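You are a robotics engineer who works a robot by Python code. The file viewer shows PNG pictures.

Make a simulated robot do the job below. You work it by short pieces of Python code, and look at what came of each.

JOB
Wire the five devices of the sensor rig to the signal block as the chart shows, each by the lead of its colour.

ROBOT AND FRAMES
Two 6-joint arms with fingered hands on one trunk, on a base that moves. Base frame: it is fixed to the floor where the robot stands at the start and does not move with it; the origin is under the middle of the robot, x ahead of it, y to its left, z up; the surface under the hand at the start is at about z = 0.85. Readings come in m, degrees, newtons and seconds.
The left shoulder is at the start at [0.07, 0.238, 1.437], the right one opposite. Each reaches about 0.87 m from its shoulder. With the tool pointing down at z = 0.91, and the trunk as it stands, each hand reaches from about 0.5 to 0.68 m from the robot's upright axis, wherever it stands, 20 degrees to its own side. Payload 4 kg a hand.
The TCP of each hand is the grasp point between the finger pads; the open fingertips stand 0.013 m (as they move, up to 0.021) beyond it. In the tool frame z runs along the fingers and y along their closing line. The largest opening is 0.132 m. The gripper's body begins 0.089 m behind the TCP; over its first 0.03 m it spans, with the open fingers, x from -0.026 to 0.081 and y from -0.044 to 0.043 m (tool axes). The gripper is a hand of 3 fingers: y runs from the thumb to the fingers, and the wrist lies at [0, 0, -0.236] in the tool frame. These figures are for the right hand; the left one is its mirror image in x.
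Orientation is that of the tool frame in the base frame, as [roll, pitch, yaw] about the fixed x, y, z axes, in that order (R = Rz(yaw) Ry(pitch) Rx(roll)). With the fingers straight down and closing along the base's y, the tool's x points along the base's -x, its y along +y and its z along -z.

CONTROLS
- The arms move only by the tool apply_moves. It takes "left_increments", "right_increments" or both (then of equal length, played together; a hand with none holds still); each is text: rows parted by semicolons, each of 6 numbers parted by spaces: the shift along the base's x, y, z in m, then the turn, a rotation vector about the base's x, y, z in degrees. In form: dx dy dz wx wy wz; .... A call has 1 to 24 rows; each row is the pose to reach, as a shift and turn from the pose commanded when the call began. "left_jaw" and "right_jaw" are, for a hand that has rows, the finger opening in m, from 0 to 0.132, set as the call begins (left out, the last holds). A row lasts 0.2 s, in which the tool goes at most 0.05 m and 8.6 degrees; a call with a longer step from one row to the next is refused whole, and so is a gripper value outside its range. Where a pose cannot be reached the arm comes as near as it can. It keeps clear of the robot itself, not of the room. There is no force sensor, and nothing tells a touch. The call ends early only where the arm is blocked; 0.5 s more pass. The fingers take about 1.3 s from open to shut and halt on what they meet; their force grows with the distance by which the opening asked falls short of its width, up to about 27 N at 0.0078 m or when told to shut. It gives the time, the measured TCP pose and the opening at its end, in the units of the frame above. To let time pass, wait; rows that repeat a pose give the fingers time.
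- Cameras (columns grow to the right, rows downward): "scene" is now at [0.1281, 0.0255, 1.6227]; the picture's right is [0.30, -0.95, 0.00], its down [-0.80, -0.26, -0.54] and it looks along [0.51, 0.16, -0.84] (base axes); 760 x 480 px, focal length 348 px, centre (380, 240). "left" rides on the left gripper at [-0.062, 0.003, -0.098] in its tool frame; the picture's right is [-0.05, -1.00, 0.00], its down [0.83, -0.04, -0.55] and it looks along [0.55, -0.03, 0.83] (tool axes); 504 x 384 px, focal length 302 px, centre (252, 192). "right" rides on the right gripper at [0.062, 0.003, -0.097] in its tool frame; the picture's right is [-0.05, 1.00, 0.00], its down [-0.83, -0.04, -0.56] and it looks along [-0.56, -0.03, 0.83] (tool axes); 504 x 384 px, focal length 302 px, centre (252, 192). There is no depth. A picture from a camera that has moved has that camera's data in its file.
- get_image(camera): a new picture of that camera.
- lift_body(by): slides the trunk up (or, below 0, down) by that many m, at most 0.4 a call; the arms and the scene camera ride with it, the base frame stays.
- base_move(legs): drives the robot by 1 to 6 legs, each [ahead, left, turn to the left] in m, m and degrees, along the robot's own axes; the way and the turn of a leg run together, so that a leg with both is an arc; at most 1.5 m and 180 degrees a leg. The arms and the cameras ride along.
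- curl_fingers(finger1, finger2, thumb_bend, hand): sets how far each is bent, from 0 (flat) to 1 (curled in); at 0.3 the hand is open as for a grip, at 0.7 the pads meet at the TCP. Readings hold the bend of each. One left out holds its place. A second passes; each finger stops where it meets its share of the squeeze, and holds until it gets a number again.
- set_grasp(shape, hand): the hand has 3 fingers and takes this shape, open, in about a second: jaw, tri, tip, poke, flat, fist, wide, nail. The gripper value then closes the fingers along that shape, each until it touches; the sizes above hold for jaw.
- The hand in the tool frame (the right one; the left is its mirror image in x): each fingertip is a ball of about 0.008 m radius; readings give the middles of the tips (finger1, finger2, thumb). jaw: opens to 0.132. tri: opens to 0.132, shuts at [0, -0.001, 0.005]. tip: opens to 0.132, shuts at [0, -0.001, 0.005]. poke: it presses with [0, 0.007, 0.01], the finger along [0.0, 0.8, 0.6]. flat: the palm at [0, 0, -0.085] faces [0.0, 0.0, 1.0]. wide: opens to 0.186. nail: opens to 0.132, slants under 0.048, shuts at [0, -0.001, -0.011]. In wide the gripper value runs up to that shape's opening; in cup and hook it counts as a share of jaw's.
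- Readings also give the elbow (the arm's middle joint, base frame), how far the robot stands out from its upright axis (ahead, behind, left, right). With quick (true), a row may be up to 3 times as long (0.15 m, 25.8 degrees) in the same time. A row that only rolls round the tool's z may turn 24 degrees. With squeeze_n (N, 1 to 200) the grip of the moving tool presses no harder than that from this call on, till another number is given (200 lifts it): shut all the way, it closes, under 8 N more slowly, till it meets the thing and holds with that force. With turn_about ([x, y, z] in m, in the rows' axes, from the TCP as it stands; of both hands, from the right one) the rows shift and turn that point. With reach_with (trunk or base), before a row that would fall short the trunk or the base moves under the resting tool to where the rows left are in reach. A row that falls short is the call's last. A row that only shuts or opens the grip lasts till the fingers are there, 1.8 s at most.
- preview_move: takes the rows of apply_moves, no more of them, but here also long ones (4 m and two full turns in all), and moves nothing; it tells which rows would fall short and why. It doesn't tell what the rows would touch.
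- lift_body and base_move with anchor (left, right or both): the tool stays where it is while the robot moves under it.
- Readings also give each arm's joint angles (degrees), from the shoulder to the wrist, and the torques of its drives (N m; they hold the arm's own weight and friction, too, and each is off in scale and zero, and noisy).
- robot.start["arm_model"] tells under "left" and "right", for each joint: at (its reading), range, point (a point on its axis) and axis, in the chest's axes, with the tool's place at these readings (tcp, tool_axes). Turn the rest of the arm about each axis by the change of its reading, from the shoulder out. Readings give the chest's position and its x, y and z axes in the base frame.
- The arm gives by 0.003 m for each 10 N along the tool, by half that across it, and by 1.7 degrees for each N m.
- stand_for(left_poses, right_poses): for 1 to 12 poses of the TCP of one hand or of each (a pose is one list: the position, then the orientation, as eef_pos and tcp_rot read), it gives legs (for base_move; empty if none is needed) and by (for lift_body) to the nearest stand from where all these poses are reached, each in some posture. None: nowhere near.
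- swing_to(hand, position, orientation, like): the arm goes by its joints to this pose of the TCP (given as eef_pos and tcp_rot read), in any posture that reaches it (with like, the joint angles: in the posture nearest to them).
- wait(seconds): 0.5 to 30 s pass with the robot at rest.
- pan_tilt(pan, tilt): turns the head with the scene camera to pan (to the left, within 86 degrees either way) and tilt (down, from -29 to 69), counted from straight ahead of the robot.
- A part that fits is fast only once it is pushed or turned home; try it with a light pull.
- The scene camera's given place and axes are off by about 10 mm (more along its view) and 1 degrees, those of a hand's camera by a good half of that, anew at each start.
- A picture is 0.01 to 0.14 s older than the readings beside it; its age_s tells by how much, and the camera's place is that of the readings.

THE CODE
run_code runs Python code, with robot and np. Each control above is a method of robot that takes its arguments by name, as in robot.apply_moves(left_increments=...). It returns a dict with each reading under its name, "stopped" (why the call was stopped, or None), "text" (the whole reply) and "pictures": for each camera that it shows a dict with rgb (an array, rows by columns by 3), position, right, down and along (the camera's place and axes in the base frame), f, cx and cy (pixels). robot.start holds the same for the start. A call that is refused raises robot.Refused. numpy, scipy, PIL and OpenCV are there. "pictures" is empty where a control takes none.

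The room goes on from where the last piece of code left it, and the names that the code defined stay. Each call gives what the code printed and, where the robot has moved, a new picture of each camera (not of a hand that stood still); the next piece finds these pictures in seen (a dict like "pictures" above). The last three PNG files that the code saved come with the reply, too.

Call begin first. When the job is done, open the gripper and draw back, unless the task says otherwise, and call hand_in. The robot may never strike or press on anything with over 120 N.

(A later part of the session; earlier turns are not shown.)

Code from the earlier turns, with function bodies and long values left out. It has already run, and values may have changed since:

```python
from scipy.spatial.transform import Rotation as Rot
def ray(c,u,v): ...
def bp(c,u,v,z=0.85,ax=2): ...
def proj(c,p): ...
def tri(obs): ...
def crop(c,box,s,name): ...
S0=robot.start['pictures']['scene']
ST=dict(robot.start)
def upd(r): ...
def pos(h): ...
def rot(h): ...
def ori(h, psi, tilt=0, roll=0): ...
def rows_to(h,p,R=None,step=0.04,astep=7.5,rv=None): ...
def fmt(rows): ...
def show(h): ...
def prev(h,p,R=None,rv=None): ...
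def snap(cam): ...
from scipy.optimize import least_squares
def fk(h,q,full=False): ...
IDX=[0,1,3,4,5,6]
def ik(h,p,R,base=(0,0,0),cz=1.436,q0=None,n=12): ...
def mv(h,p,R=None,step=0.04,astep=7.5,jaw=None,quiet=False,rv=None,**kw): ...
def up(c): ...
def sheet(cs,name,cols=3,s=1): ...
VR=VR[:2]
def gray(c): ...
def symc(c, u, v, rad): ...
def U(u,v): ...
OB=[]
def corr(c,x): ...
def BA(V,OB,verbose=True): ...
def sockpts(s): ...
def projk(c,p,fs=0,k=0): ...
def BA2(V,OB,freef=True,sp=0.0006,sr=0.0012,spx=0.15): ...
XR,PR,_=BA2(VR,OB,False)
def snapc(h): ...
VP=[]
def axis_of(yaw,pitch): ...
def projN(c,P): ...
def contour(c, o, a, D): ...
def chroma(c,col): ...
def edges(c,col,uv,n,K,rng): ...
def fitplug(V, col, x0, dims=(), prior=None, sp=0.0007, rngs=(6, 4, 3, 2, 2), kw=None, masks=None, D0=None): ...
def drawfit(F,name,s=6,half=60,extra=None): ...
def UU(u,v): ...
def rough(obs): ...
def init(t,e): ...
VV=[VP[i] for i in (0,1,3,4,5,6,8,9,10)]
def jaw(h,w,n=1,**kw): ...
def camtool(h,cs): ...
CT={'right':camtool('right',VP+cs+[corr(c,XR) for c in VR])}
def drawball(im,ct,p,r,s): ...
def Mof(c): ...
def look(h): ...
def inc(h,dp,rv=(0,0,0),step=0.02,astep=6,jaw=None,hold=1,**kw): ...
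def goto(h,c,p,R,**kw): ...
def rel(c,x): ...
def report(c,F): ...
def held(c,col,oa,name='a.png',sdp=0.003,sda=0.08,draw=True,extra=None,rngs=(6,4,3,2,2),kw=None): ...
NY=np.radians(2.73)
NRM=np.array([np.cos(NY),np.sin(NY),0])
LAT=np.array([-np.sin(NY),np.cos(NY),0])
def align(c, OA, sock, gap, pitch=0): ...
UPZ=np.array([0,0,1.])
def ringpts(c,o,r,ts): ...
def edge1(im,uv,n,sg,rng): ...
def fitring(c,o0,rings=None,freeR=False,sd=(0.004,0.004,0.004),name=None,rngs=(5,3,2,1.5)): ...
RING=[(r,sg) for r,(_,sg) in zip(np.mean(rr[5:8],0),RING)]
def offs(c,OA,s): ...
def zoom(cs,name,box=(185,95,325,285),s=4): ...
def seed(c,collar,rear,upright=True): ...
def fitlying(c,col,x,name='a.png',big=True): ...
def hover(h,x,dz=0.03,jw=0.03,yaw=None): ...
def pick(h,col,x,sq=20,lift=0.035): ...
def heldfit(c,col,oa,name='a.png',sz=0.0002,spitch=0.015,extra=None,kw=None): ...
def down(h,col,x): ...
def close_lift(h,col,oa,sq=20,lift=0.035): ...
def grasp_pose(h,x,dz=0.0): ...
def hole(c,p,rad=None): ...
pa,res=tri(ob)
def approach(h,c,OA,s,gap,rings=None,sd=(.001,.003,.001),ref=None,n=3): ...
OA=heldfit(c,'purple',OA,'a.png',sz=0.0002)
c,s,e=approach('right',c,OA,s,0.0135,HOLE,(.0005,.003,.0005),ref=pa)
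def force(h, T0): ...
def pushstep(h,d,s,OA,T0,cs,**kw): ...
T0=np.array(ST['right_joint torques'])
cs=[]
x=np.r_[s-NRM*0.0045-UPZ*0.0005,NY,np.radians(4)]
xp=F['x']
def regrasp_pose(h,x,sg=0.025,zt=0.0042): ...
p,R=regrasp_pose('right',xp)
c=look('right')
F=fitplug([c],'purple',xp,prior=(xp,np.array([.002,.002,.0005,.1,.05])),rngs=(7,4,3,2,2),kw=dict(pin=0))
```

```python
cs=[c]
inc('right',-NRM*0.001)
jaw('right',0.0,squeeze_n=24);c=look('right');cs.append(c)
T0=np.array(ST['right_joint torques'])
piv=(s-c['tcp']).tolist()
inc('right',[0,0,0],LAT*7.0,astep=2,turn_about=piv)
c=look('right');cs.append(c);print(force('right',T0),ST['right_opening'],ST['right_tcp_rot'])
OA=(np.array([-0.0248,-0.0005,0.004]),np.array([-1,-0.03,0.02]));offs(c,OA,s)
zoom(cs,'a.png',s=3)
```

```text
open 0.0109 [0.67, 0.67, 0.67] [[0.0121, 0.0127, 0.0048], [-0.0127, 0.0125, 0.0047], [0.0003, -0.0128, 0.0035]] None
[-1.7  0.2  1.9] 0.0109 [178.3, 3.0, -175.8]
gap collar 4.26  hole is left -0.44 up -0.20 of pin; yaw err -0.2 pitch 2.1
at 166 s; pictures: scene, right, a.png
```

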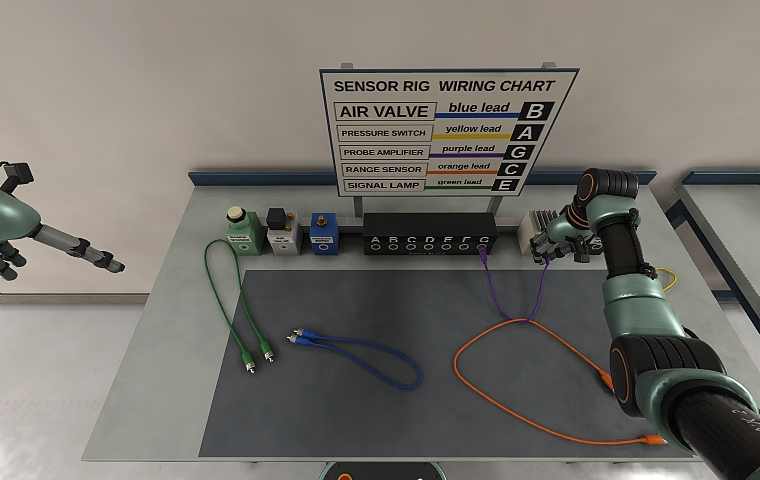

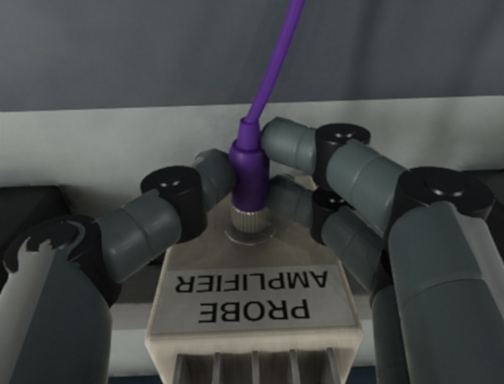

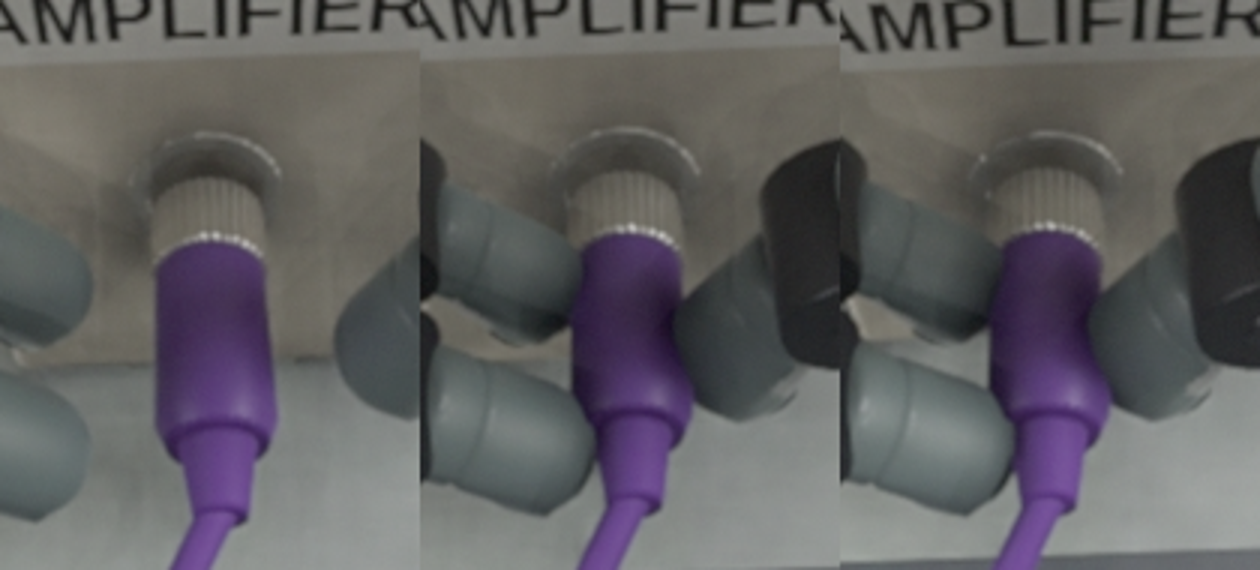

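```python
cs=[];T0=np.array(ST['right_joint torques'])
for d in (0.005,0.003,0.003,0.002):
    e=pushstep('right',d,s,OA,T0,cs)
    if e[0]<0.0008 or ST['right_opening']<0.009: break
zoom(cs,'a.png',s=3)
```

```text
F [ 7.8 -0.7 -2.4] open 0.0109 gap collar 4.81  hole is left -0.27 up -0.35 of pin; yaw err -0.2 pitch 1.5
F [13.4 -1.6 -2.9] open 0.0109 gap collar 2.74  hole is left 0.24 up 0.69 of pin; yaw err -0.2 pitch 1.4
F [12.5 -0.8 -1.8] open 0.0109 gap collar -0.43  hole is left -0.16 up 1.27 of pin; yaw err -0.1 pitch 1.4
at 169 s; pictures: scene, right, a.png
```

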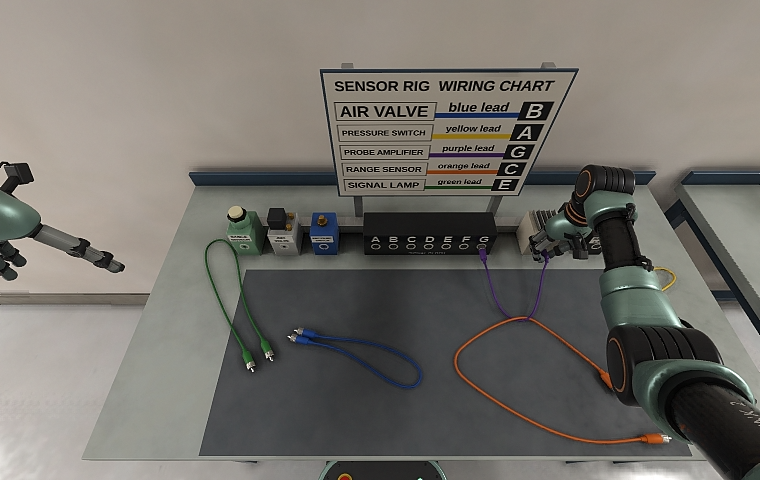

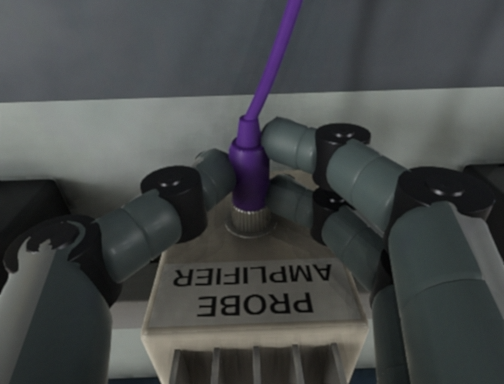

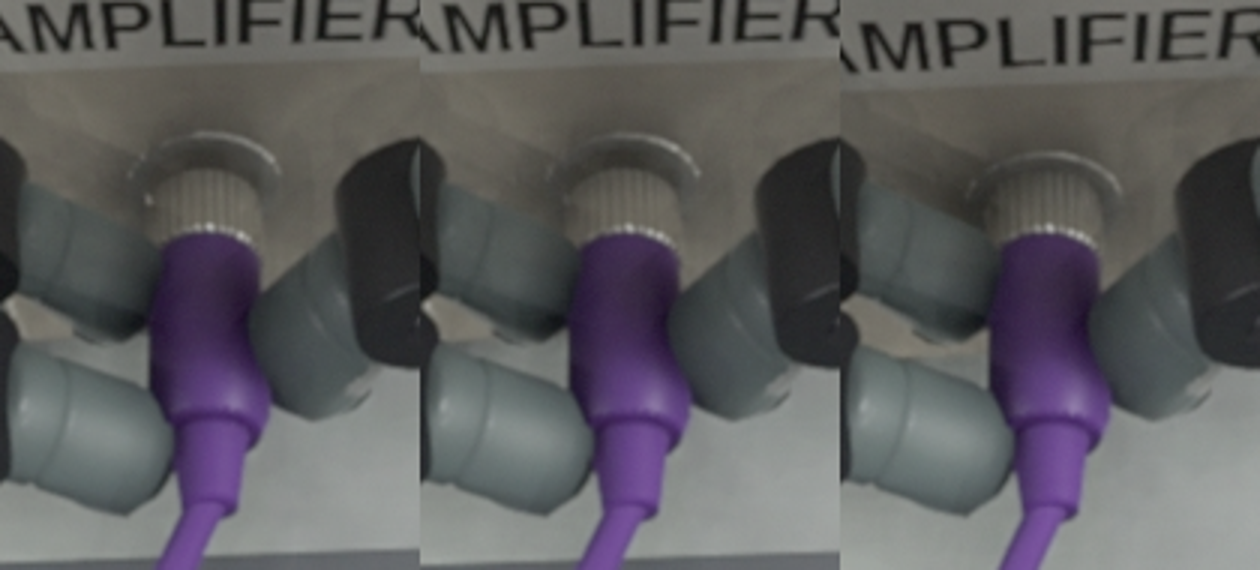

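```python
def finish(h,s,OA,T0):
    cs=[]
    pushstep(h,0.001,s,OA,T0,cs)
    F=force(h,T0)[0]
    pushstep(h,-(F*0.00052),s,OA,T0,cs)
    F=force(h,T0)[0]
    pushstep(h,-np.clip((F+2.5)*0.0005,0.0005,0.003),s,OA,T0,cs)
    inc(h,NRM*0.001)
    jaw(h,0.028)
    inc(h,-NRM*0.003+UPZ*0.02,step=0.007);inc(h,-NRM*0.012+UPZ*0.015,step=0.01)
    cs.append(look(h));zoom(cs,'a.png',s=3);return cs[-1]
c=finish('right',s,OA,T0)
```

```text
F [15.2 -0.9 -3.7] open 0.0109 gap collar -0.63  hole is left -0.28 up 0.04 of pin; yaw err -0.2 pitch 1.2
F [1.4 0.1 0.1] open 0.0109 gap collar -1.08  hole is left 0.19 up 0.11 of pin; yaw err -0.2 pitch 2.0
F [-2.9  0.6  1.8] open 0.0109 gap collar 0.40  hole is left -0.63 up 0.28 of pin; yaw err -0.3 pitch 2.0
open 0.0281 [0.61, 0.62, 0.61] [[0.0116, 0.0218, 0.0047], [-0.012, 0.0212, 0.0054], [-0.0001, -0.0227, 0.0042]] None
at 175 s; pictures: scene, right, a.png
```

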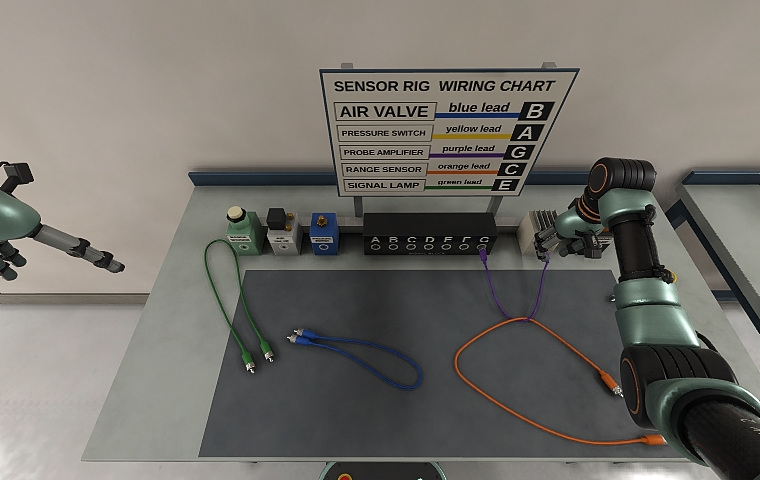

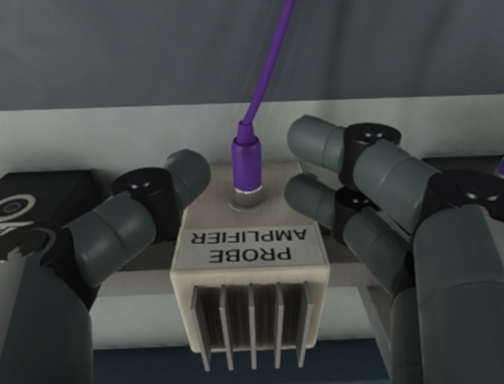

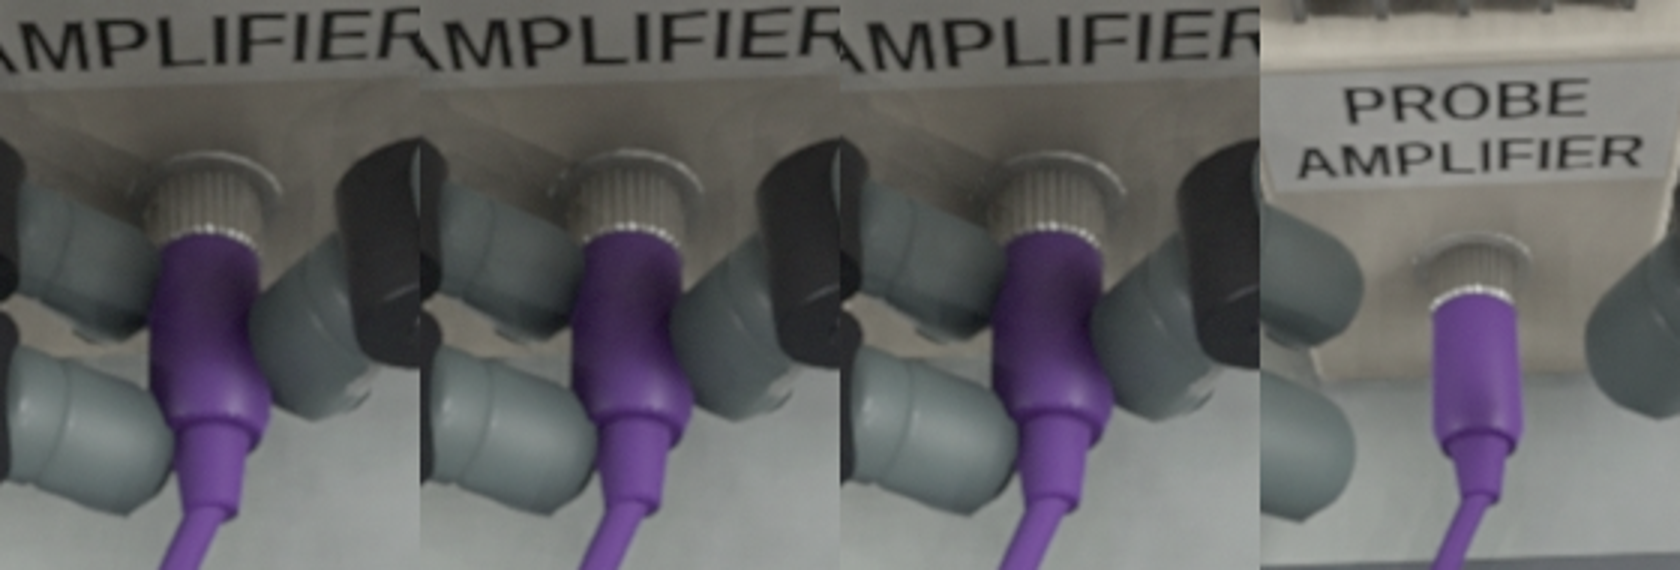

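```python
mv('right',[0.66,-0.05,0.97],ori('right',3))
def plen(c,pts,z=0.855):
    P=np.array([bp(c,u,v,z) for u,v in pts]);return np.linalg.norm(np.diff(P,axis=0),axis=1).sum()
print('orange',plen(S0,[(466,333),(430,326),(390,316),(350,300),(325,290),(305,290),(294,302),(302,315),(330,325),(380,336),(430,345),(464,351)]))
print('blue',plen(S0,[(226,224),(260,237),(290,250),(310,265),(311,275),(298,280),(280,271),(255,251),(217,236)]))
print('yellow',plen(S0,[(475,247),(500,242),(520,235),(535,233),(544,240),(537,247),(515,253),(481,261)]))
print('purple',plen(S0,[(406,248),(395,270),(380,290),(374,305),(378,316),(390,316),(403,302),(410,275),(420,254)]))
sc=snap('scene')
print('green',plen(sc,[(251,372),(240,340),(222,310),(207,270),(205,250),(218,240),(232,247),(240,280),(250,310),(262,340),(271,361)]))
b=ST['robot x, y, heading'];cz=ST['chest position'][2];print(b,cz);show('left')
for p in ([0.62,0.72,0.98],[0.68,0.68,0.92]): print(ik('left',p,ori('left',3),b,cz,n=25))
```

```text
right t 176.7 pos [ 0.6602 -0.051   0.9704] rot [179.7, 0.0, -176.9] open 0.0282 q [16.6, 43.1, 0.0, 81.9, 42.0, -100.5, -95.3]
orange 0.8403410171840254
blue 0.6011567191906342
yellow 0.39033136377257943
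purple 0.41977188426408973
green 0.7413562918119116
[0.1574, 0.428, 3.5] 1.3869
left t 176.7 pos [0.5356 0.9173 1.1424] rot [-179.9, -0.1, -176.7] open 0.132 q [5.3, 80.3, 0.0, 111.6, -97.0, 98.5, -68.5]
[]
[array([  23.,   -3.,   82.,   -3., -105.,  -90.])]
at 177 s; pictures: scene, right
```

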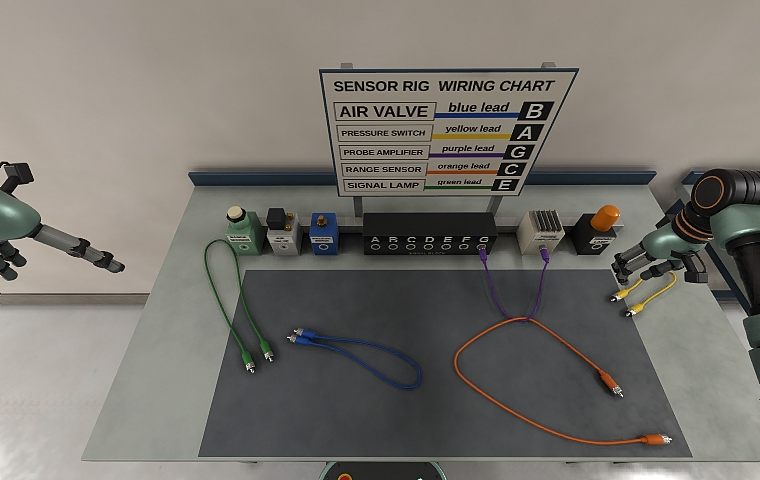

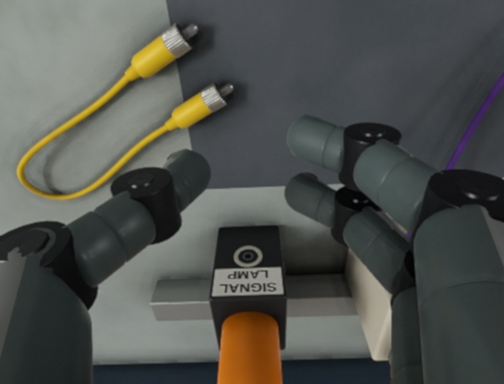

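```python
c=look('right');VL_lamp=[c]
x,sd,co=fitring(c,[0.775,-0.06,0.887],RING[:2],sd=(.005,)*3,rngs=(9,6,3,2,1.5));print('lamp',x[:3],sd*1e3,co);PR['lamp']=x[:3]
def w_of(P): 
    b=ST['robot x, y, heading'];return Rot.from_euler('z',b[2],degrees=True).apply(P)+np.array(ST['chest position'])
p=[0.58,0.85,1.08];R=ori('left',3,15)
sol=ik('left',p,R,b,cz,n=25);print(sol)
q0=np.array(ST['left_joint angles'])
for so in sol:
    q1=np.zeros(7);q1[IDX]=so
    print([np.round(w_of(fk('left',q0+(q1-q0)*t)[0]),2).tolist() for t in np.linspace(0,1,7)])
```

```text
lamp [ 0.7707 -0.0576  0.8855] [3.4519 0.3693 3.5388] 1.2623567696369513
[array([  1.,  61., 122.,  58., -93., -63.]), array([-30., 119., 122., -97.,  39., 137.]), array([-30., 119., 122.,  83., -39., -43.]), array([   1.,   61.,  122., -122.,   93.,  117.])]
[[0.53, 0.92, 1.14], [0.61, 0.76, 1.19], [0.68, 0.71, 1.32], [0.74, 0.78, 1.39], [0.76, 0.88, 1.33], [0.71, 0.9, 1.18], [0.57, 0.85, 1.08]]
[[0.53, 0.92, 1.14], [0.54, 0.92, 1.14], [0.55, 0.92, 1.13], [0.56, 0.91, 1.12], [0.57, 0.9, 1.11], [0.57, 0.88, 1.1], [0.57, 0.85, 1.08]]
[[0.53, 0.92, 1.14], [0.55, 0.79, 1.17], [0.59, 0.71, 1.23], [0.65, 0.71, 1.28], [0.7, 0.75, 1.25], [0.69, 0.82, 1.16], [0.57, 0.85, 1.08]]
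[[0.53, 0.92, 1.14], [0.54, 0.91, 1.13], [0.55, 0.9, 1.12], [0.55, 0.88, 1.1], [0.56, 0.87, 1.09], [0.57, 0.86, 1.09], [0.57, 0.85, 1.08]]
at 177 s; pictures: none, as the robot has not moved
```

```python
try:
    r=upd(robot.swing_to(hand='left',position=p,orientation=R.as_euler('xyz',degrees=True).tolist(),like=[1,61,0,122,58,-93,-63]));print(r['stopped']);show('left')
except robot.Refused as ex: print('refused',ex)
```

```text
None
left t 183.4 pos [0.5809 0.8498 1.0807] rot [179.9, -14.9, 3.3] open 0.132 q [1.4, 62.0, 0.0, 121.5, 59.2, -92.1, -62.5]
at 183 s; pictures: scene, left
```

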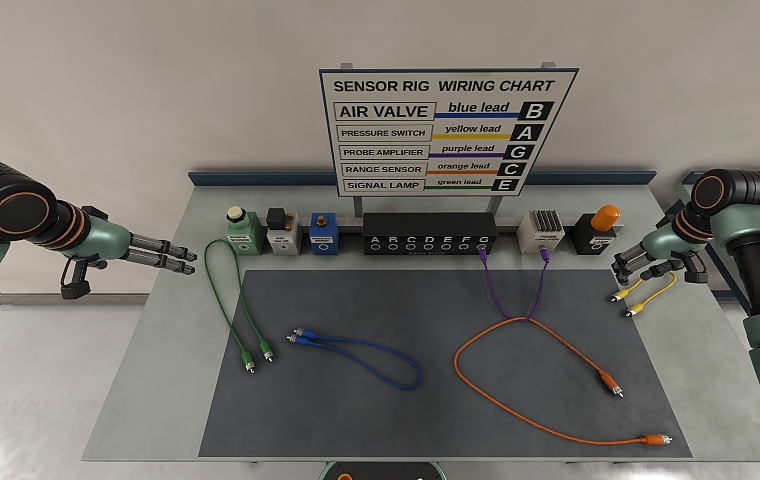

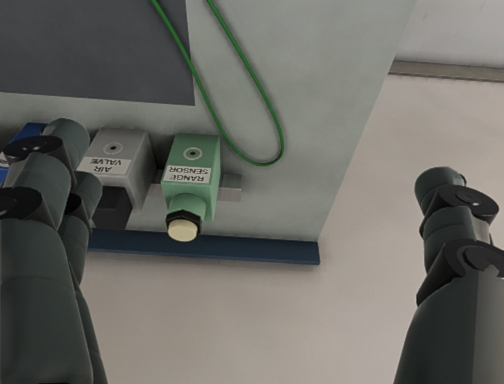

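```python
mv('right',[0.60,-0.02,1.02],ori('right',3,10))
mv('left',[0.63,0.78,0.98],ori('left',3,10))
r=upd(robot.base_move(legs=[[-0.01,-0.2,0]]));print(ST['robot x, y, heading'])
VL=[]
for p,a in [([0.67,0.60,0.92],(3,0,0)),([0.68,0.52,0.92],(3,30,0)),([0.69,0.44,0.90],(3,0,0)),([0.66,0.50,0.94],(-35,20,0)),([0.66,0.47,0.94],(30,15,0)),([0.67,0.47,0.93],(3,10,-20)),([0.66,0.66,0.93],(30,15,0)),([0.66,0.70,0.93],(-25,20,0))]:
    r=mv('left',p,ori('left',*a)); VL.append(snap('left'))
sheet(VL,'a.png',3)
```

```text
right t 184.8 pos [ 0.601  -0.0206  1.0211] rot [-179.5, 10.0, -177.3] open 0.0284 q [-20.5, 85.9, 0.0, 111.4, 73.7, -63.4, -65.1]
left t 186.8 pos [0.6313 0.7798 0.9832] rot [-179.7, -10.0, 2.6] open 0.132 q [11.6, 19.7, 0.0, 106.4, 20.4, -106.8, -85.0]
[0.1546, 0.2255, 3.2]
left t 190.5 pos [0.6709 0.6012 0.9192] rot [179.9, 0.0, 3.2] open 0.132 q [23.3, 15.6, 0.0, 79.0, 14.8, -102.6, -93.0]
left t 192.6 pos [0.6782 0.5186 0.9207] rot [-179.8, -30.0, 2.8] open 0.132 q [1.2, 5.9, 0.0, 104.6, 5.4, -75.6, -88.9]
left t 194.2 pos [0.6898 0.4406 0.9002] rot [179.9, 0.2, 3.0] open 0.132 q [24.3, -6.9, 0.0, 76.1, -6.3, -100.5, -88.6]
left t 195.9 pos [0.6611 0.4985 0.9397] rot [-179.9, -20.4, -35.1] open 0.132 q [8.7, 11.9, 0.0, 101.5, 24.4, -93.0, -123.4]
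left t 198.1 pos [0.6607 0.4704 0.9399] rot [179.8, -15.0, 30.5] open 0.132 q [10.5, -9.2, 0.0, 101.2, -15.8, -97.8, -66.3]
left t 199.5 pos [0.6689 0.4701 0.9291] rot [160.3, -10.0, 2.5] open 0.132 q [14.2, 10.1, 0.0, 92.4, 30.1, -96.1, -88.1]
left t 201.6 pos [0.6613 0.6596 0.9303] rot [179.8, -15.1, 30.1] open 0.132 q [11.8, 24.8, 0.0, 92.7, 18.2, -90.5, -63.0]
left t 203.6 pos [0.6597 0.702  0.9307] rot [180.0, -19.8, -25.0] open 0.132 q [10.3, 39.6, 0.0, 83.0, 49.9, -78.2, -123.5]
at 204 s; pictures: scene, right, left, a.png
```

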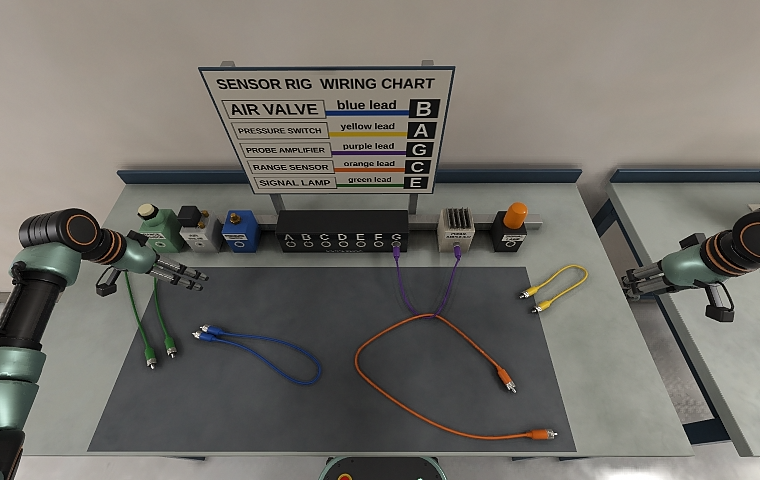

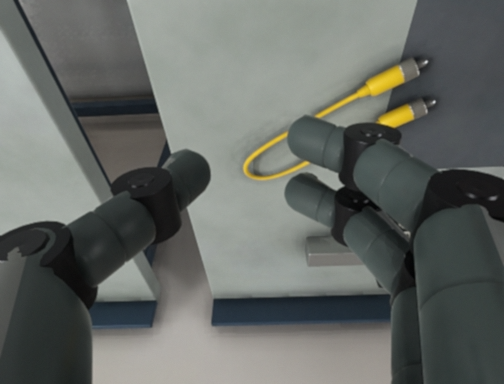

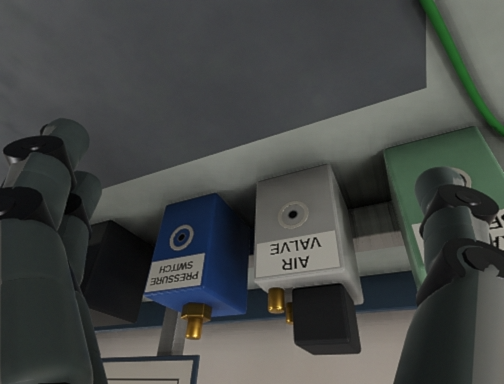

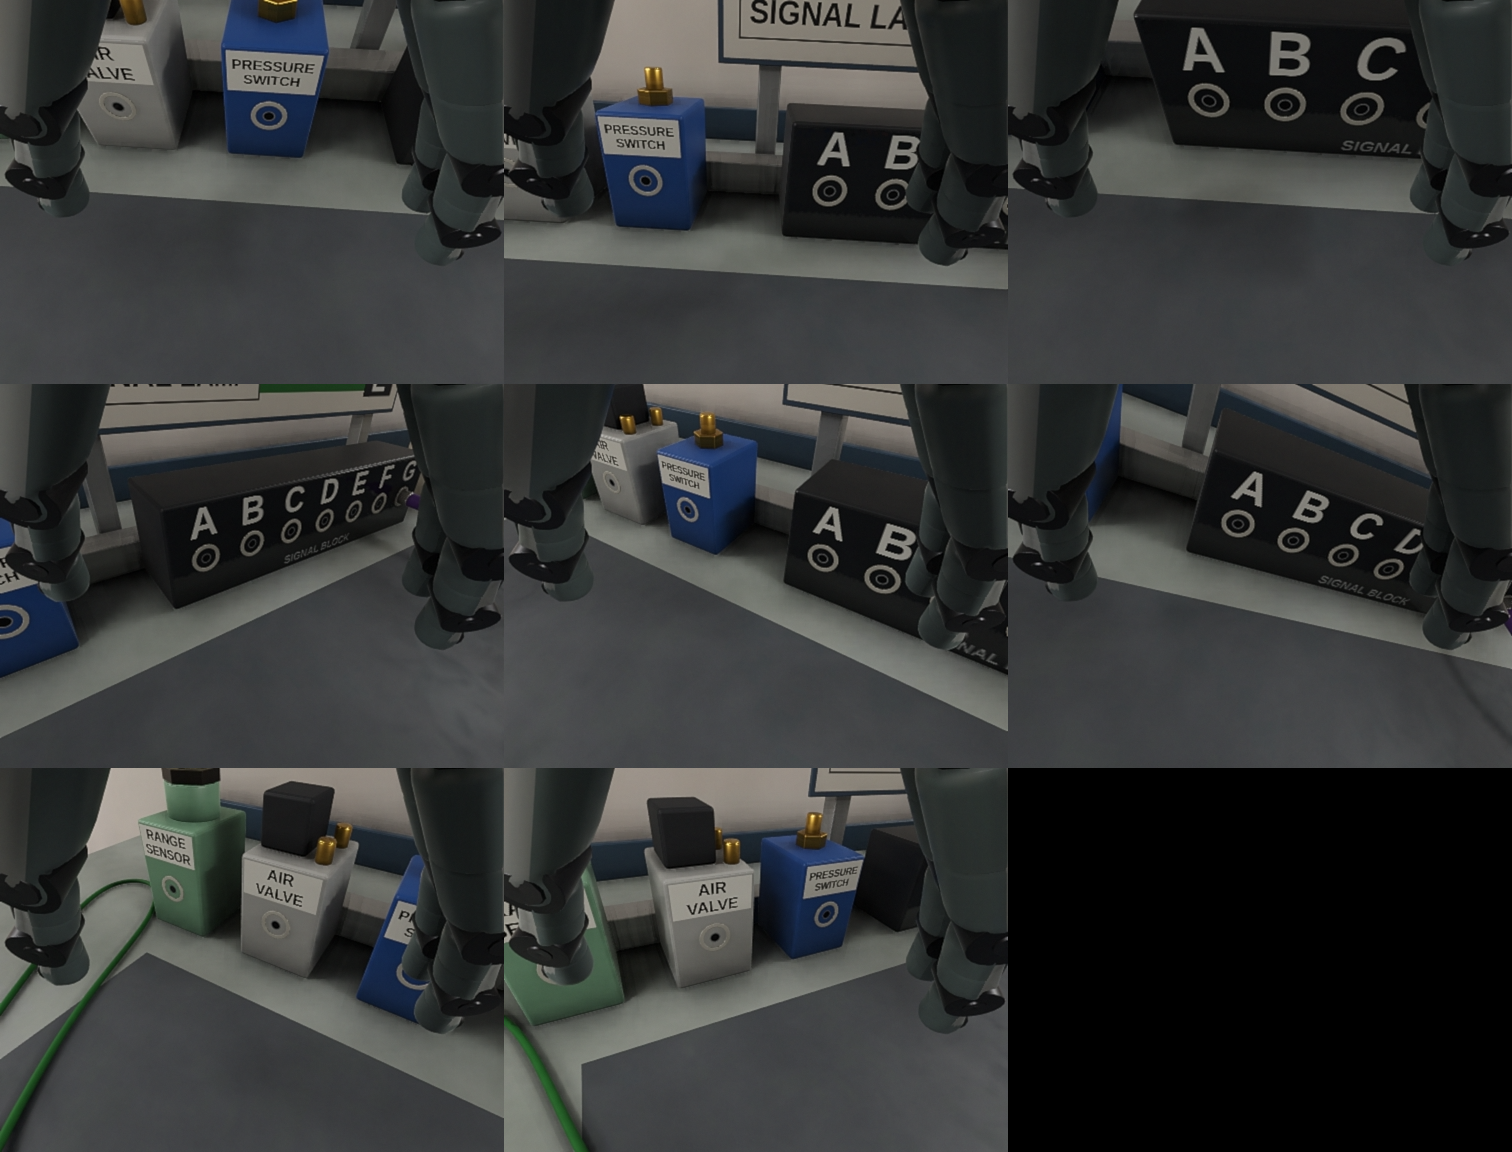

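```python
r=mv('left',[0.67,0.73,0.92],ori('left',10,5)); VL.append(snap('left'))
obsL={0:dict(valve=(118,106),press=(268,115)),1:dict(press=(141,180),A=(325,190),B=(389,195)),2:dict(A=(200,101),B=(277,104),C=(354,108)),
3:dict(A=(205,173),B=(251,159),C=(291,147),D=(325,136),E=(354,127)),4:dict(valve=(107,98),press=(183,125),A=(318,174),B=(378,195)),
5:dict(A=(229,139),B=(284,156),C=(335,171),D=(380,184)),6:dict(range=(172,120),valve=(275,157)),7:dict(valve=(210,169),press=(322,146))}
OBL=[]
for i,d in obsL.items():
    for n,(u,v) in d.items(): OBL.append((i,n,symc(VL[i],*U(u,v),6)))
XL,PL,VLc=BA2(VL[:8],OBL,False)
for n in 'ABC': print(n,PL[n],PR[n])
sheet([VL[8]],'a.png',1,2)
```

```text
left t 205.3 pos [0.6689 0.7293 0.9201] rot [179.9, -5.2, 10.1] open 0.132 q [24.0, 30.9, 0.0, 69.7, 28.6, -91.1, -93.5]
mount [-0.0016  0.0025 -0.0033] [-0.0951 -0.4649 -0.9139] sd [0.0011 0.0011 0.0009] [0.1294 0.1672 0.1293] rms 0.058379097928385366 f,k [ 0. -0.] [0. 0.]
row [0.7649 0.3475 0.8911] 2.8592921444169876 0.04175781215617629 [0.0009 0.0011 0.0013 0.0033 0.0002]
noise mm 0.5242833032961367 deg 0.026621537675094623
press [0.7536 0.5971 0.8904]
valve [0.7484 0.6918 0.8909]
A [0.7586 0.4727 0.8911] [0.7579 0.475  0.8919]
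B [0.7607 0.431  0.8911] [0.7599 0.4326 0.8919]
C [0.7628 0.3893 0.8911] [0.762  0.3902 0.8919]
at 205 s; pictures: scene, left, a.png
```

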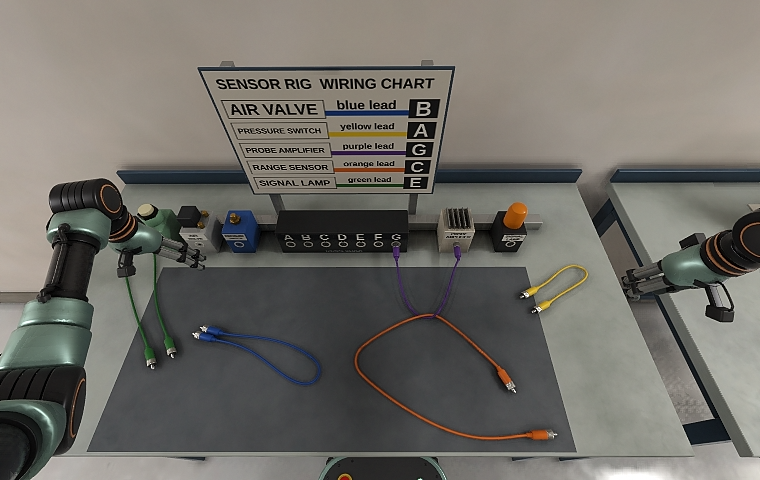

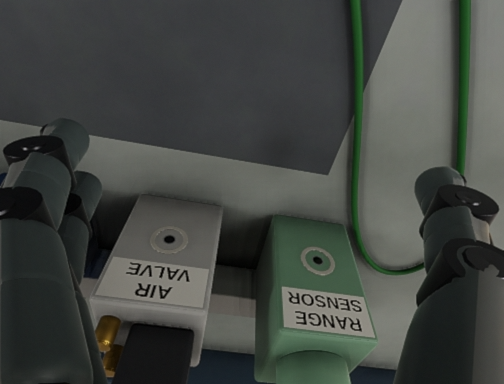

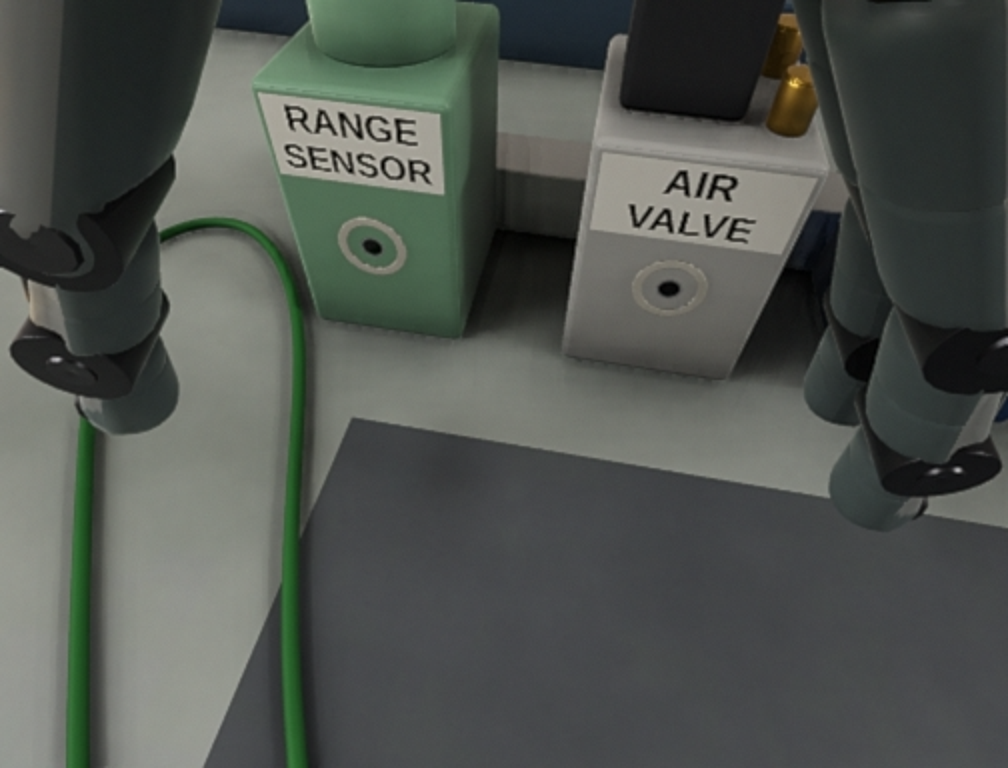

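```python
for n,(u,v) in dict(range=(186,123),valve=(334,144)).items(): OBL.append((8,n,symc(VL[8],*U(u,v),6)))
VA=VR+VL+[VP[i]['raw'] for i in (6,7,8,9,10)]
OA_=list(OB)+[(i+len(VR),n,x) for i,n,x in OBL]
k0=len(VR)+len(VL)
for j,i in enumerate((6,7,8,10)): OA_.append((k0+(6,7,8,9,10).index(i),'amp',hole(VP[i],pa)))
for i,ns in ((9,'DEFG'),(10,'EFG')):
    for n in ns: OA_.append((k0+(6,7,8,9,10).index(i),n,symc(VP[i],*(proj(VP[i],PR[n])-.5),5)))
def tcpavg(c):
    # mean of the two independent position readings
    h=c['h'];Mn=Mof(c);d=dict(c)
    Rt=Rot.from_matrix(Mn@Mof(CN[h]).T);d['position']=0.5*c['position']+0.5*(c['tp']+Rt.apply(CN[h]['position']));return d
CN={'right':camtool('right',VR+[k['raw'] for k in VP]),'left':camtool('left',VL)};print(CN)
CN['left']['position']=0.5*(CN['left']['position']+CN['right']['position']*[-1,1,1])
VB=[tcpavg(c) for c in VA]
def BA3(V,OB,sp=0.00045,sr=0.0005,spx=0.12):
    names=sorted({n for _,n,_ in OB if n not in 'ABCDEFG'});nv=len(V)
    P0=np.array([tri([(V[i],*x) for i,m,x in OB if m==n])[0] for n in names])
    def un(x):
        N=x[17:17+6*nv].reshape(-1,6)
        cs=[corr(c,(x[:6] if c['h']=='right' else x[6:12])+n) for c,n in zip(V,N)];P=sockpts(x[12:17]);P.update(zip(names,x[17+6*nv:].reshape(-1,3)));return N,cs,P
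    def f(x):
        N,cs,P=un(x)
        return np.concatenate([(proj(cs[i],P[n])-uv)/spx for i,n,uv in OB]+[x[:12]/np.array([.006]*3+[.012]*3+[.006]*3+[.012]*3),(N/np.r_[[sp]*3,[sr]*3]).ravel()])
    r=least_squares(f,np.r_[XR,XL,0.765,0.347,0.892,0.048,0.042,np.zeros(6*nv),P0.ravel()],x_scale=0.001,max_nfev=8,loss='soft_l1',f_scale=2)
    sd=np.sqrt(np.diag(np.linalg.inv(r.jac.T@r.jac)));N,cs,P=un(r.x)
    print('R',r.x[:3],np.degrees(r.x[3:6]),'L',r.x[6:9],np.degrees(r.x[9:12]),'sd',sd[:17]*1e3,'rms',np.sqrt(np.mean((r.fun[:2*len(OB)]*spx)**2)),np.std(N[:,:3]))
    print('row',r.x[12:15],np.degrees(r.x[15]),r.x[16],{n:P[n] for n in names})
    return r.x[:6],r.x[6:12],P,cs,r.x[15]
XR2,XL2,PS,VAc,ny=BA3(VB,OA_)
```

```text
{'right': {'position': array([ 0.0625,  0.0026, -0.0973]), 'right': array([-0.0513,  0.9987, -0.0002]), 'down': array([-0.8307, -0.0427, -0.555 ]), 'along': array([-0.5543, -0.0283,  0.8318]), 'f': 302.1, 'cx': 252.0, 'cy': 192.0}, 'left': {'position': array([-0.0625,  0.0037, -0.0972]), 'right': array([-0.0526, -0.9986,  0.    ]), 'down': array([ 0.8305, -0.0438, -0.5554]), 'along': array([ 0.5546, -0.0292,  0.8316]), 'f': 302.1, 'cx': 252.0, 'cy': 192.0}}
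R [0.0011 0.0047 0.0045] [-0.1511 -0.0745 -0.131 ] L [-0.0011  0.0028 -0.0036] [-0.098  -0.4595 -0.9177] sd [1.2606 0.9033 0.8099 2.4417 2.8888 1.9205 1.6258 1.4936 0.9794 6.1326 5.9324 3.4557 0.5202 0.7462 0.9224 2.8966 0.1366] rms 1.8284710482764295 0.00014437342776831282
row [0.7636 0.3476 0.8913] 2.7497458519146196 0.04223381302665646 {'amp': array([0.7739, 0.0765, 0.8902]), 'press': array([0.7537, 0.6002, 0.8872]), 'range': array([0.7436, 0.7898, 0.8866]), 'valve': array([0.7478, 0.6945, 0.888 ])}
at 205 s; pictures: none, as the robot has not moved
```

```python
import inspect
def BA3(V,OB,sp=0.00045,sr=0.0005,spx=0.12):
    names=sorted({n for _,n,_ in OB if n not in 'ABCDEFG'});nv=len(V)
    P0=np.array([tri([(corr(V[i],XR if V[i]['h']=='right' else XL),*x) for i,m,x in OB if m==n])[0] for n in names])
    def un(x):
        N=x[17:17+6*nv].reshape(-1,6)
        cs=[corr(c,(x[:6] if c['h']=='right' else x[6:12])+n) for c,n in zip(V,N)];P=sockpts(x[12:17]);P.update(zip(names,x[17+6*nv:].reshape(-1,3)));return N,cs,P
    def f(x):
        N,cs,P=un(x)
        return np.concatenate([(proj(cs[i],P[n])-uv)/spx for i,n,uv in OB]+[x[:12]/np.array([.006]*3+[.012]*3+[.006]*3+[.012]*3),(N/np.r_[[sp]*3,[sr]*3]).ravel()])
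    x=np.r_[XR,XL,0.764,0.3475,0.892,0.048,0.042,np.zeros(6*nv),P0.ravel()]
    for it in range(4):
        f0=f(x);J=np.array([(f(x+1e-6*e)-f0)/1e-6 for e in np.eye(len(x))]).T;x=x-np.linalg.lstsq(J,f0,rcond=None)[0]
    res=f(x)[:2*len(OB)].reshape(-1,2)*spx
    sd=np.sqrt(np.diag(np.linalg.inv(J.T@J)));N,cs,P=un(x)
    print('R',x[:3],np.degrees(x[3:6]),'L',x[6:9],np.degrees(x[9:12]),'\nsd',sd[:17]*1e3,'rms',np.sqrt(np.mean(res**2)),np.std(N[:,:3]))
    print('row',x[12:15],np.degrees(x[15]),x[16],{n:P[n] for n in names})
    print([(i,n,np.round(e,1)) for (i,n,_),e in zip(OB,res) if np.abs(e).max()>0.35])
    return x[:6],x[6:12],P,cs,x[15]
XR2,XL2,PS,VAc,ny=BA3(VB,OA_)
```

```text
R [0.0016 0.004  0.0065] [-0.1332 -0.1071 -0.1002] L [-0.0012  0.0014 -0.0044] [-0.1805 -0.6899 -0.7684] 
sd [0.4718 0.4748 0.4652 0.7813 0.9849 0.7276 0.6424 0.5428 0.4816 1.3688 1.7015 0.8483 0.2908 0.373  0.5621 1.0243 0.0595] rms 0.05506901774078905 0.00037573334342398863
row [0.7635 0.3467 0.8908] 2.685902076182607 0.0419333891270414 {'amp': array([0.7759, 0.0775, 0.891 ]), 'press': array([0.7527, 0.5967, 0.8904]), 'range': array([0.7442, 0.7872, 0.8902]), 'valve': array([0.7481, 0.6917, 0.8907])}
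[]
at 205 s; pictures: none, as the robot has not moved
```

```python
XM={'right':XR2,'left':XL2};PR.update(PS);NY=np.radians(2.7);NRM=np.array([np.cos(NY),np.sin(NY),0]);LAT=np.array([-np.sin(NY),np.cos(NY),0])
PR['lamp']=PR['G']-LAT*0.278
for h in XM: CT[h]=corr(CN[h],XM[h]);print(h,CT[h]['position'])
RINGS={}
for h,lst in (('right',[(6,'E'),(6,'F'),(6,'G'),(2,'E')]),('left',[(10,'A'),(10,'B'),(10,'C'),(13,'A')])):
    rr=[fitring(VAc[i],PR[n],freeR=True,sd=(1e-5,.001,.001))[0][3:6] for i,n in lst];print(h,np.array(rr)*1e3)
    RINGS[h]=[(r,sg) for r,sg in zip(np.mean(rr[:3],0),(-1,1,1))]
d=np.mean([corr(k['raw'],XR2)['position']-k['position'] for k in VV],0);print('shift of plug estimate',d)
jaw('left',0.03)
mv('left',[0.55,0.58,0.93],ori('left',75));c=look('left');sheet([c],'a.png',1,2.5)
```

```text
right [ 0.0555  0.0039 -0.0941]
left [-0.0637  0.0044 -0.1016]
right [[11.5374  8.0061  2.7423]
 [11.5404  7.9847  2.7307]
 [11.5413  8.0218  2.7412]
 [11.6005  7.9059  2.5624]]
left [[11.4594  8.106   2.8638]
 [11.4578  8.1108  2.864 ]
 [11.4338  8.1099  2.8749]
 [11.5221  8.0256  2.7046]]
shift of plug estimate [ 0.0007 -0.0003 -0.0022]
open 0.0286 [0.61, 0.61, 0.61] [[-0.0122, 0.022, 0.0047], [0.0125, 0.0223, 0.0047], [-0.0002, -0.0243, 0.0042]] None
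left t 210.0 pos [0.5503 0.5795 0.9303] rot [-179.9, 0.2, 75.2] open 0.0283 q [1.2, 22.6, 0.0, 109.0, 24.0, -108.7, -10.5]
at 210 s; pictures: scene, left, a.png
```

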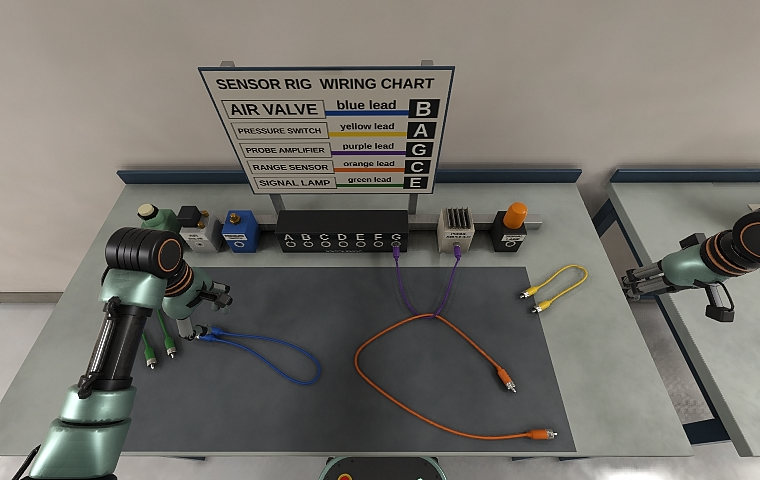

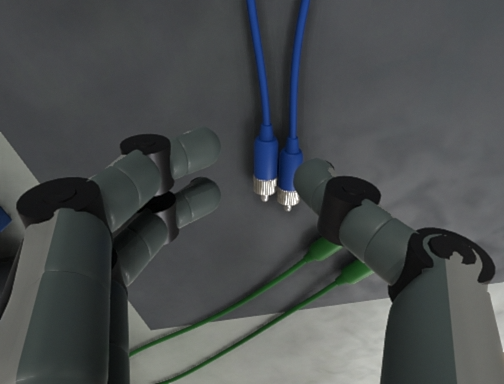

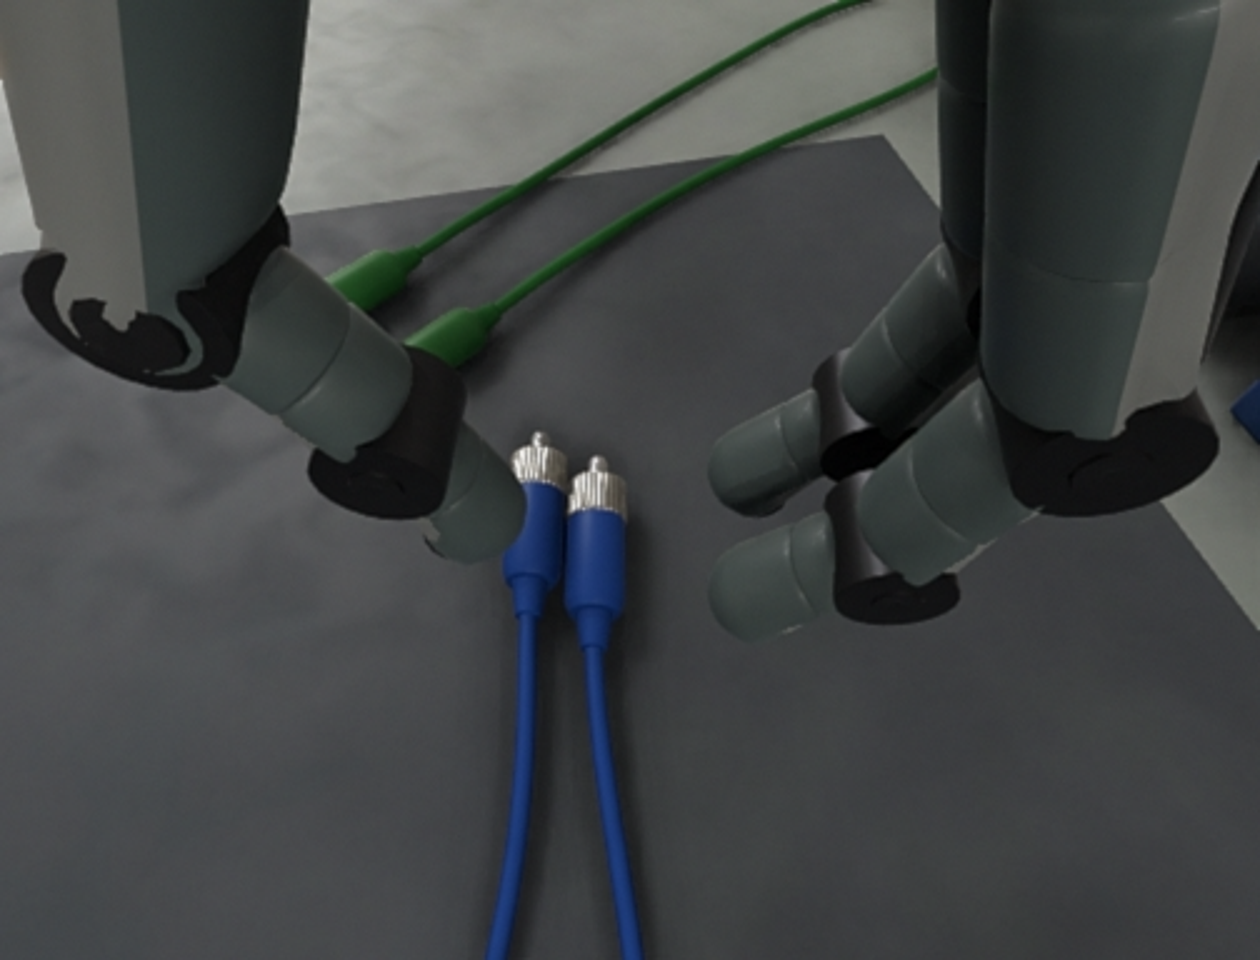

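```python
ZP=0.858
def fitlying(c,col,x,name='a.png',big=True,kw=None):
    x=np.array(x);x[2]=ZP;x[4]=np.radians(1.5)
    pr=(x,np.array([.01,.01,.0002,.3,.005]))
    F=fitplug([c],col,x,('rb','rc'),prior=pr,rngs=(12,9,6,4,3,2,2) if big is True else (big or (6,4,3,2,2)),kw=kw);report(c,F);print('   radii',round(F['D']['rb']*1e3,2),round(F['D']['rc']*1e3,2));drawfit(F,name,5,70)
    global DCUR;DCUR=F['D'];return F['x']
xr=fitlying(c,'blue',seed(c,(598/2.5,490/2.5),(594/2.5,630/2.5)),big=(3,3,2,2))
xl=seed(c,(540/2.5,464/2.5),(529/2.5,598/2.5));print(xl)
a=axis_of(xr[3],0);l=np.array([-a[1],a[0],0])
for n,(u,v) in dict(r1=(597,700),r2=(613,830),r3=(632,955),l1=(526,700),l2=(516,830),l3=(496,955)).items():
    q=bp(c,*UU(u/2.5,v/2.5),0.854)-xr[:3];print(n,round(q@a*1e3),round(q@l*1e3))
print((xl[:3]-xr[:3])@a,(xl[:3]-xr[:3])@l)
```

```text
in tool mm [50.03 -7.82 71.6 ] axis [ 0.998 -0.054 -0.028] | world [0.5553 0.629  0.858 ] [78.25  1.45] sd [0.08 0.15 0.2 ] [0.16 0.26] cost 0.20
   radii 7.33 7.79
[0.5418 0.6451 0.858  1.3679 0.0262]
r1 -58 -1
r2 -86 -5
r3 -109 -10
l1 -58 16
l2 -86 15
l3 -109 17
0.0129810398270005 0.016493186607066272
at 210 s; pictures: a.png
```

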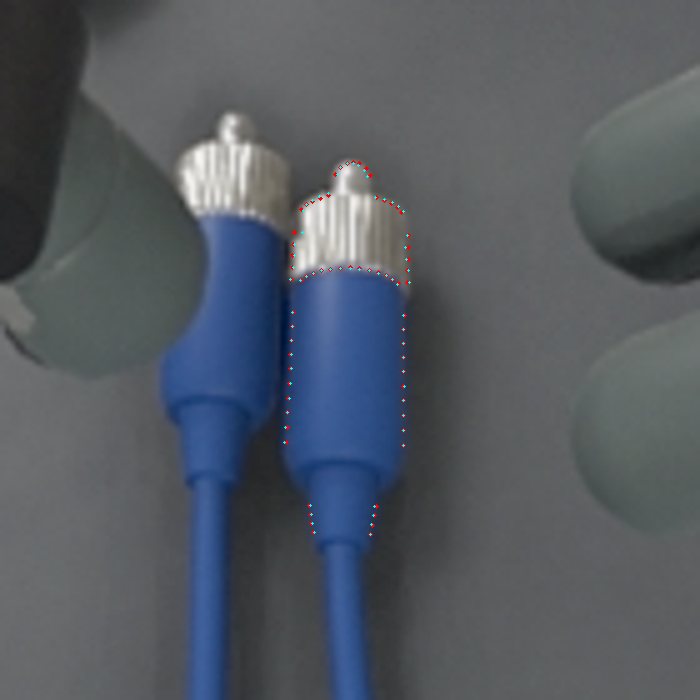

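```python
SG=0.025;TILT=2.5;ROLL=1
def grasp_pose(h,x,dz=0.0):
    a=axis_of(x[3],0);R=ori(h,np.degrees(x[3]),TILT,ROLL if h=='right' else -ROLL)
    p=x[:3]-a*SG-R.apply([0,-0.0005,0.005]);p[2]=0.8645+dz
    return p,R
pg,Rg=grasp_pose('left',xr)
goto('left',c,pg+a*(-0.112+SG)+l*(-0.0205)+[0,0,0.02],Rg);c=look('left');cs=[c]
T0=np.array(ST['left_joint torques'])
goto('left',c,pg+a*(-0.112+SG)+l*(-0.0205)+[0,0,0.0018],Rg,step=0.006);c=look('left');cs.append(c);print(c['tcp'],force('left',T0))
inc('left',a*0.042+l*0.0225,step=0.005);c=look('left');cs.append(c);print(c['tcp'],force('left',T0))
sheet(cs,'a.png',3)
```

```text
[0.5525 0.5154 0.8665] [ 0.2 -0.  -0.2]
[0.5409 0.5615 0.8666] [-0.2  1.3 -0.4]
at 215 s; pictures: scene, left, a.png
```

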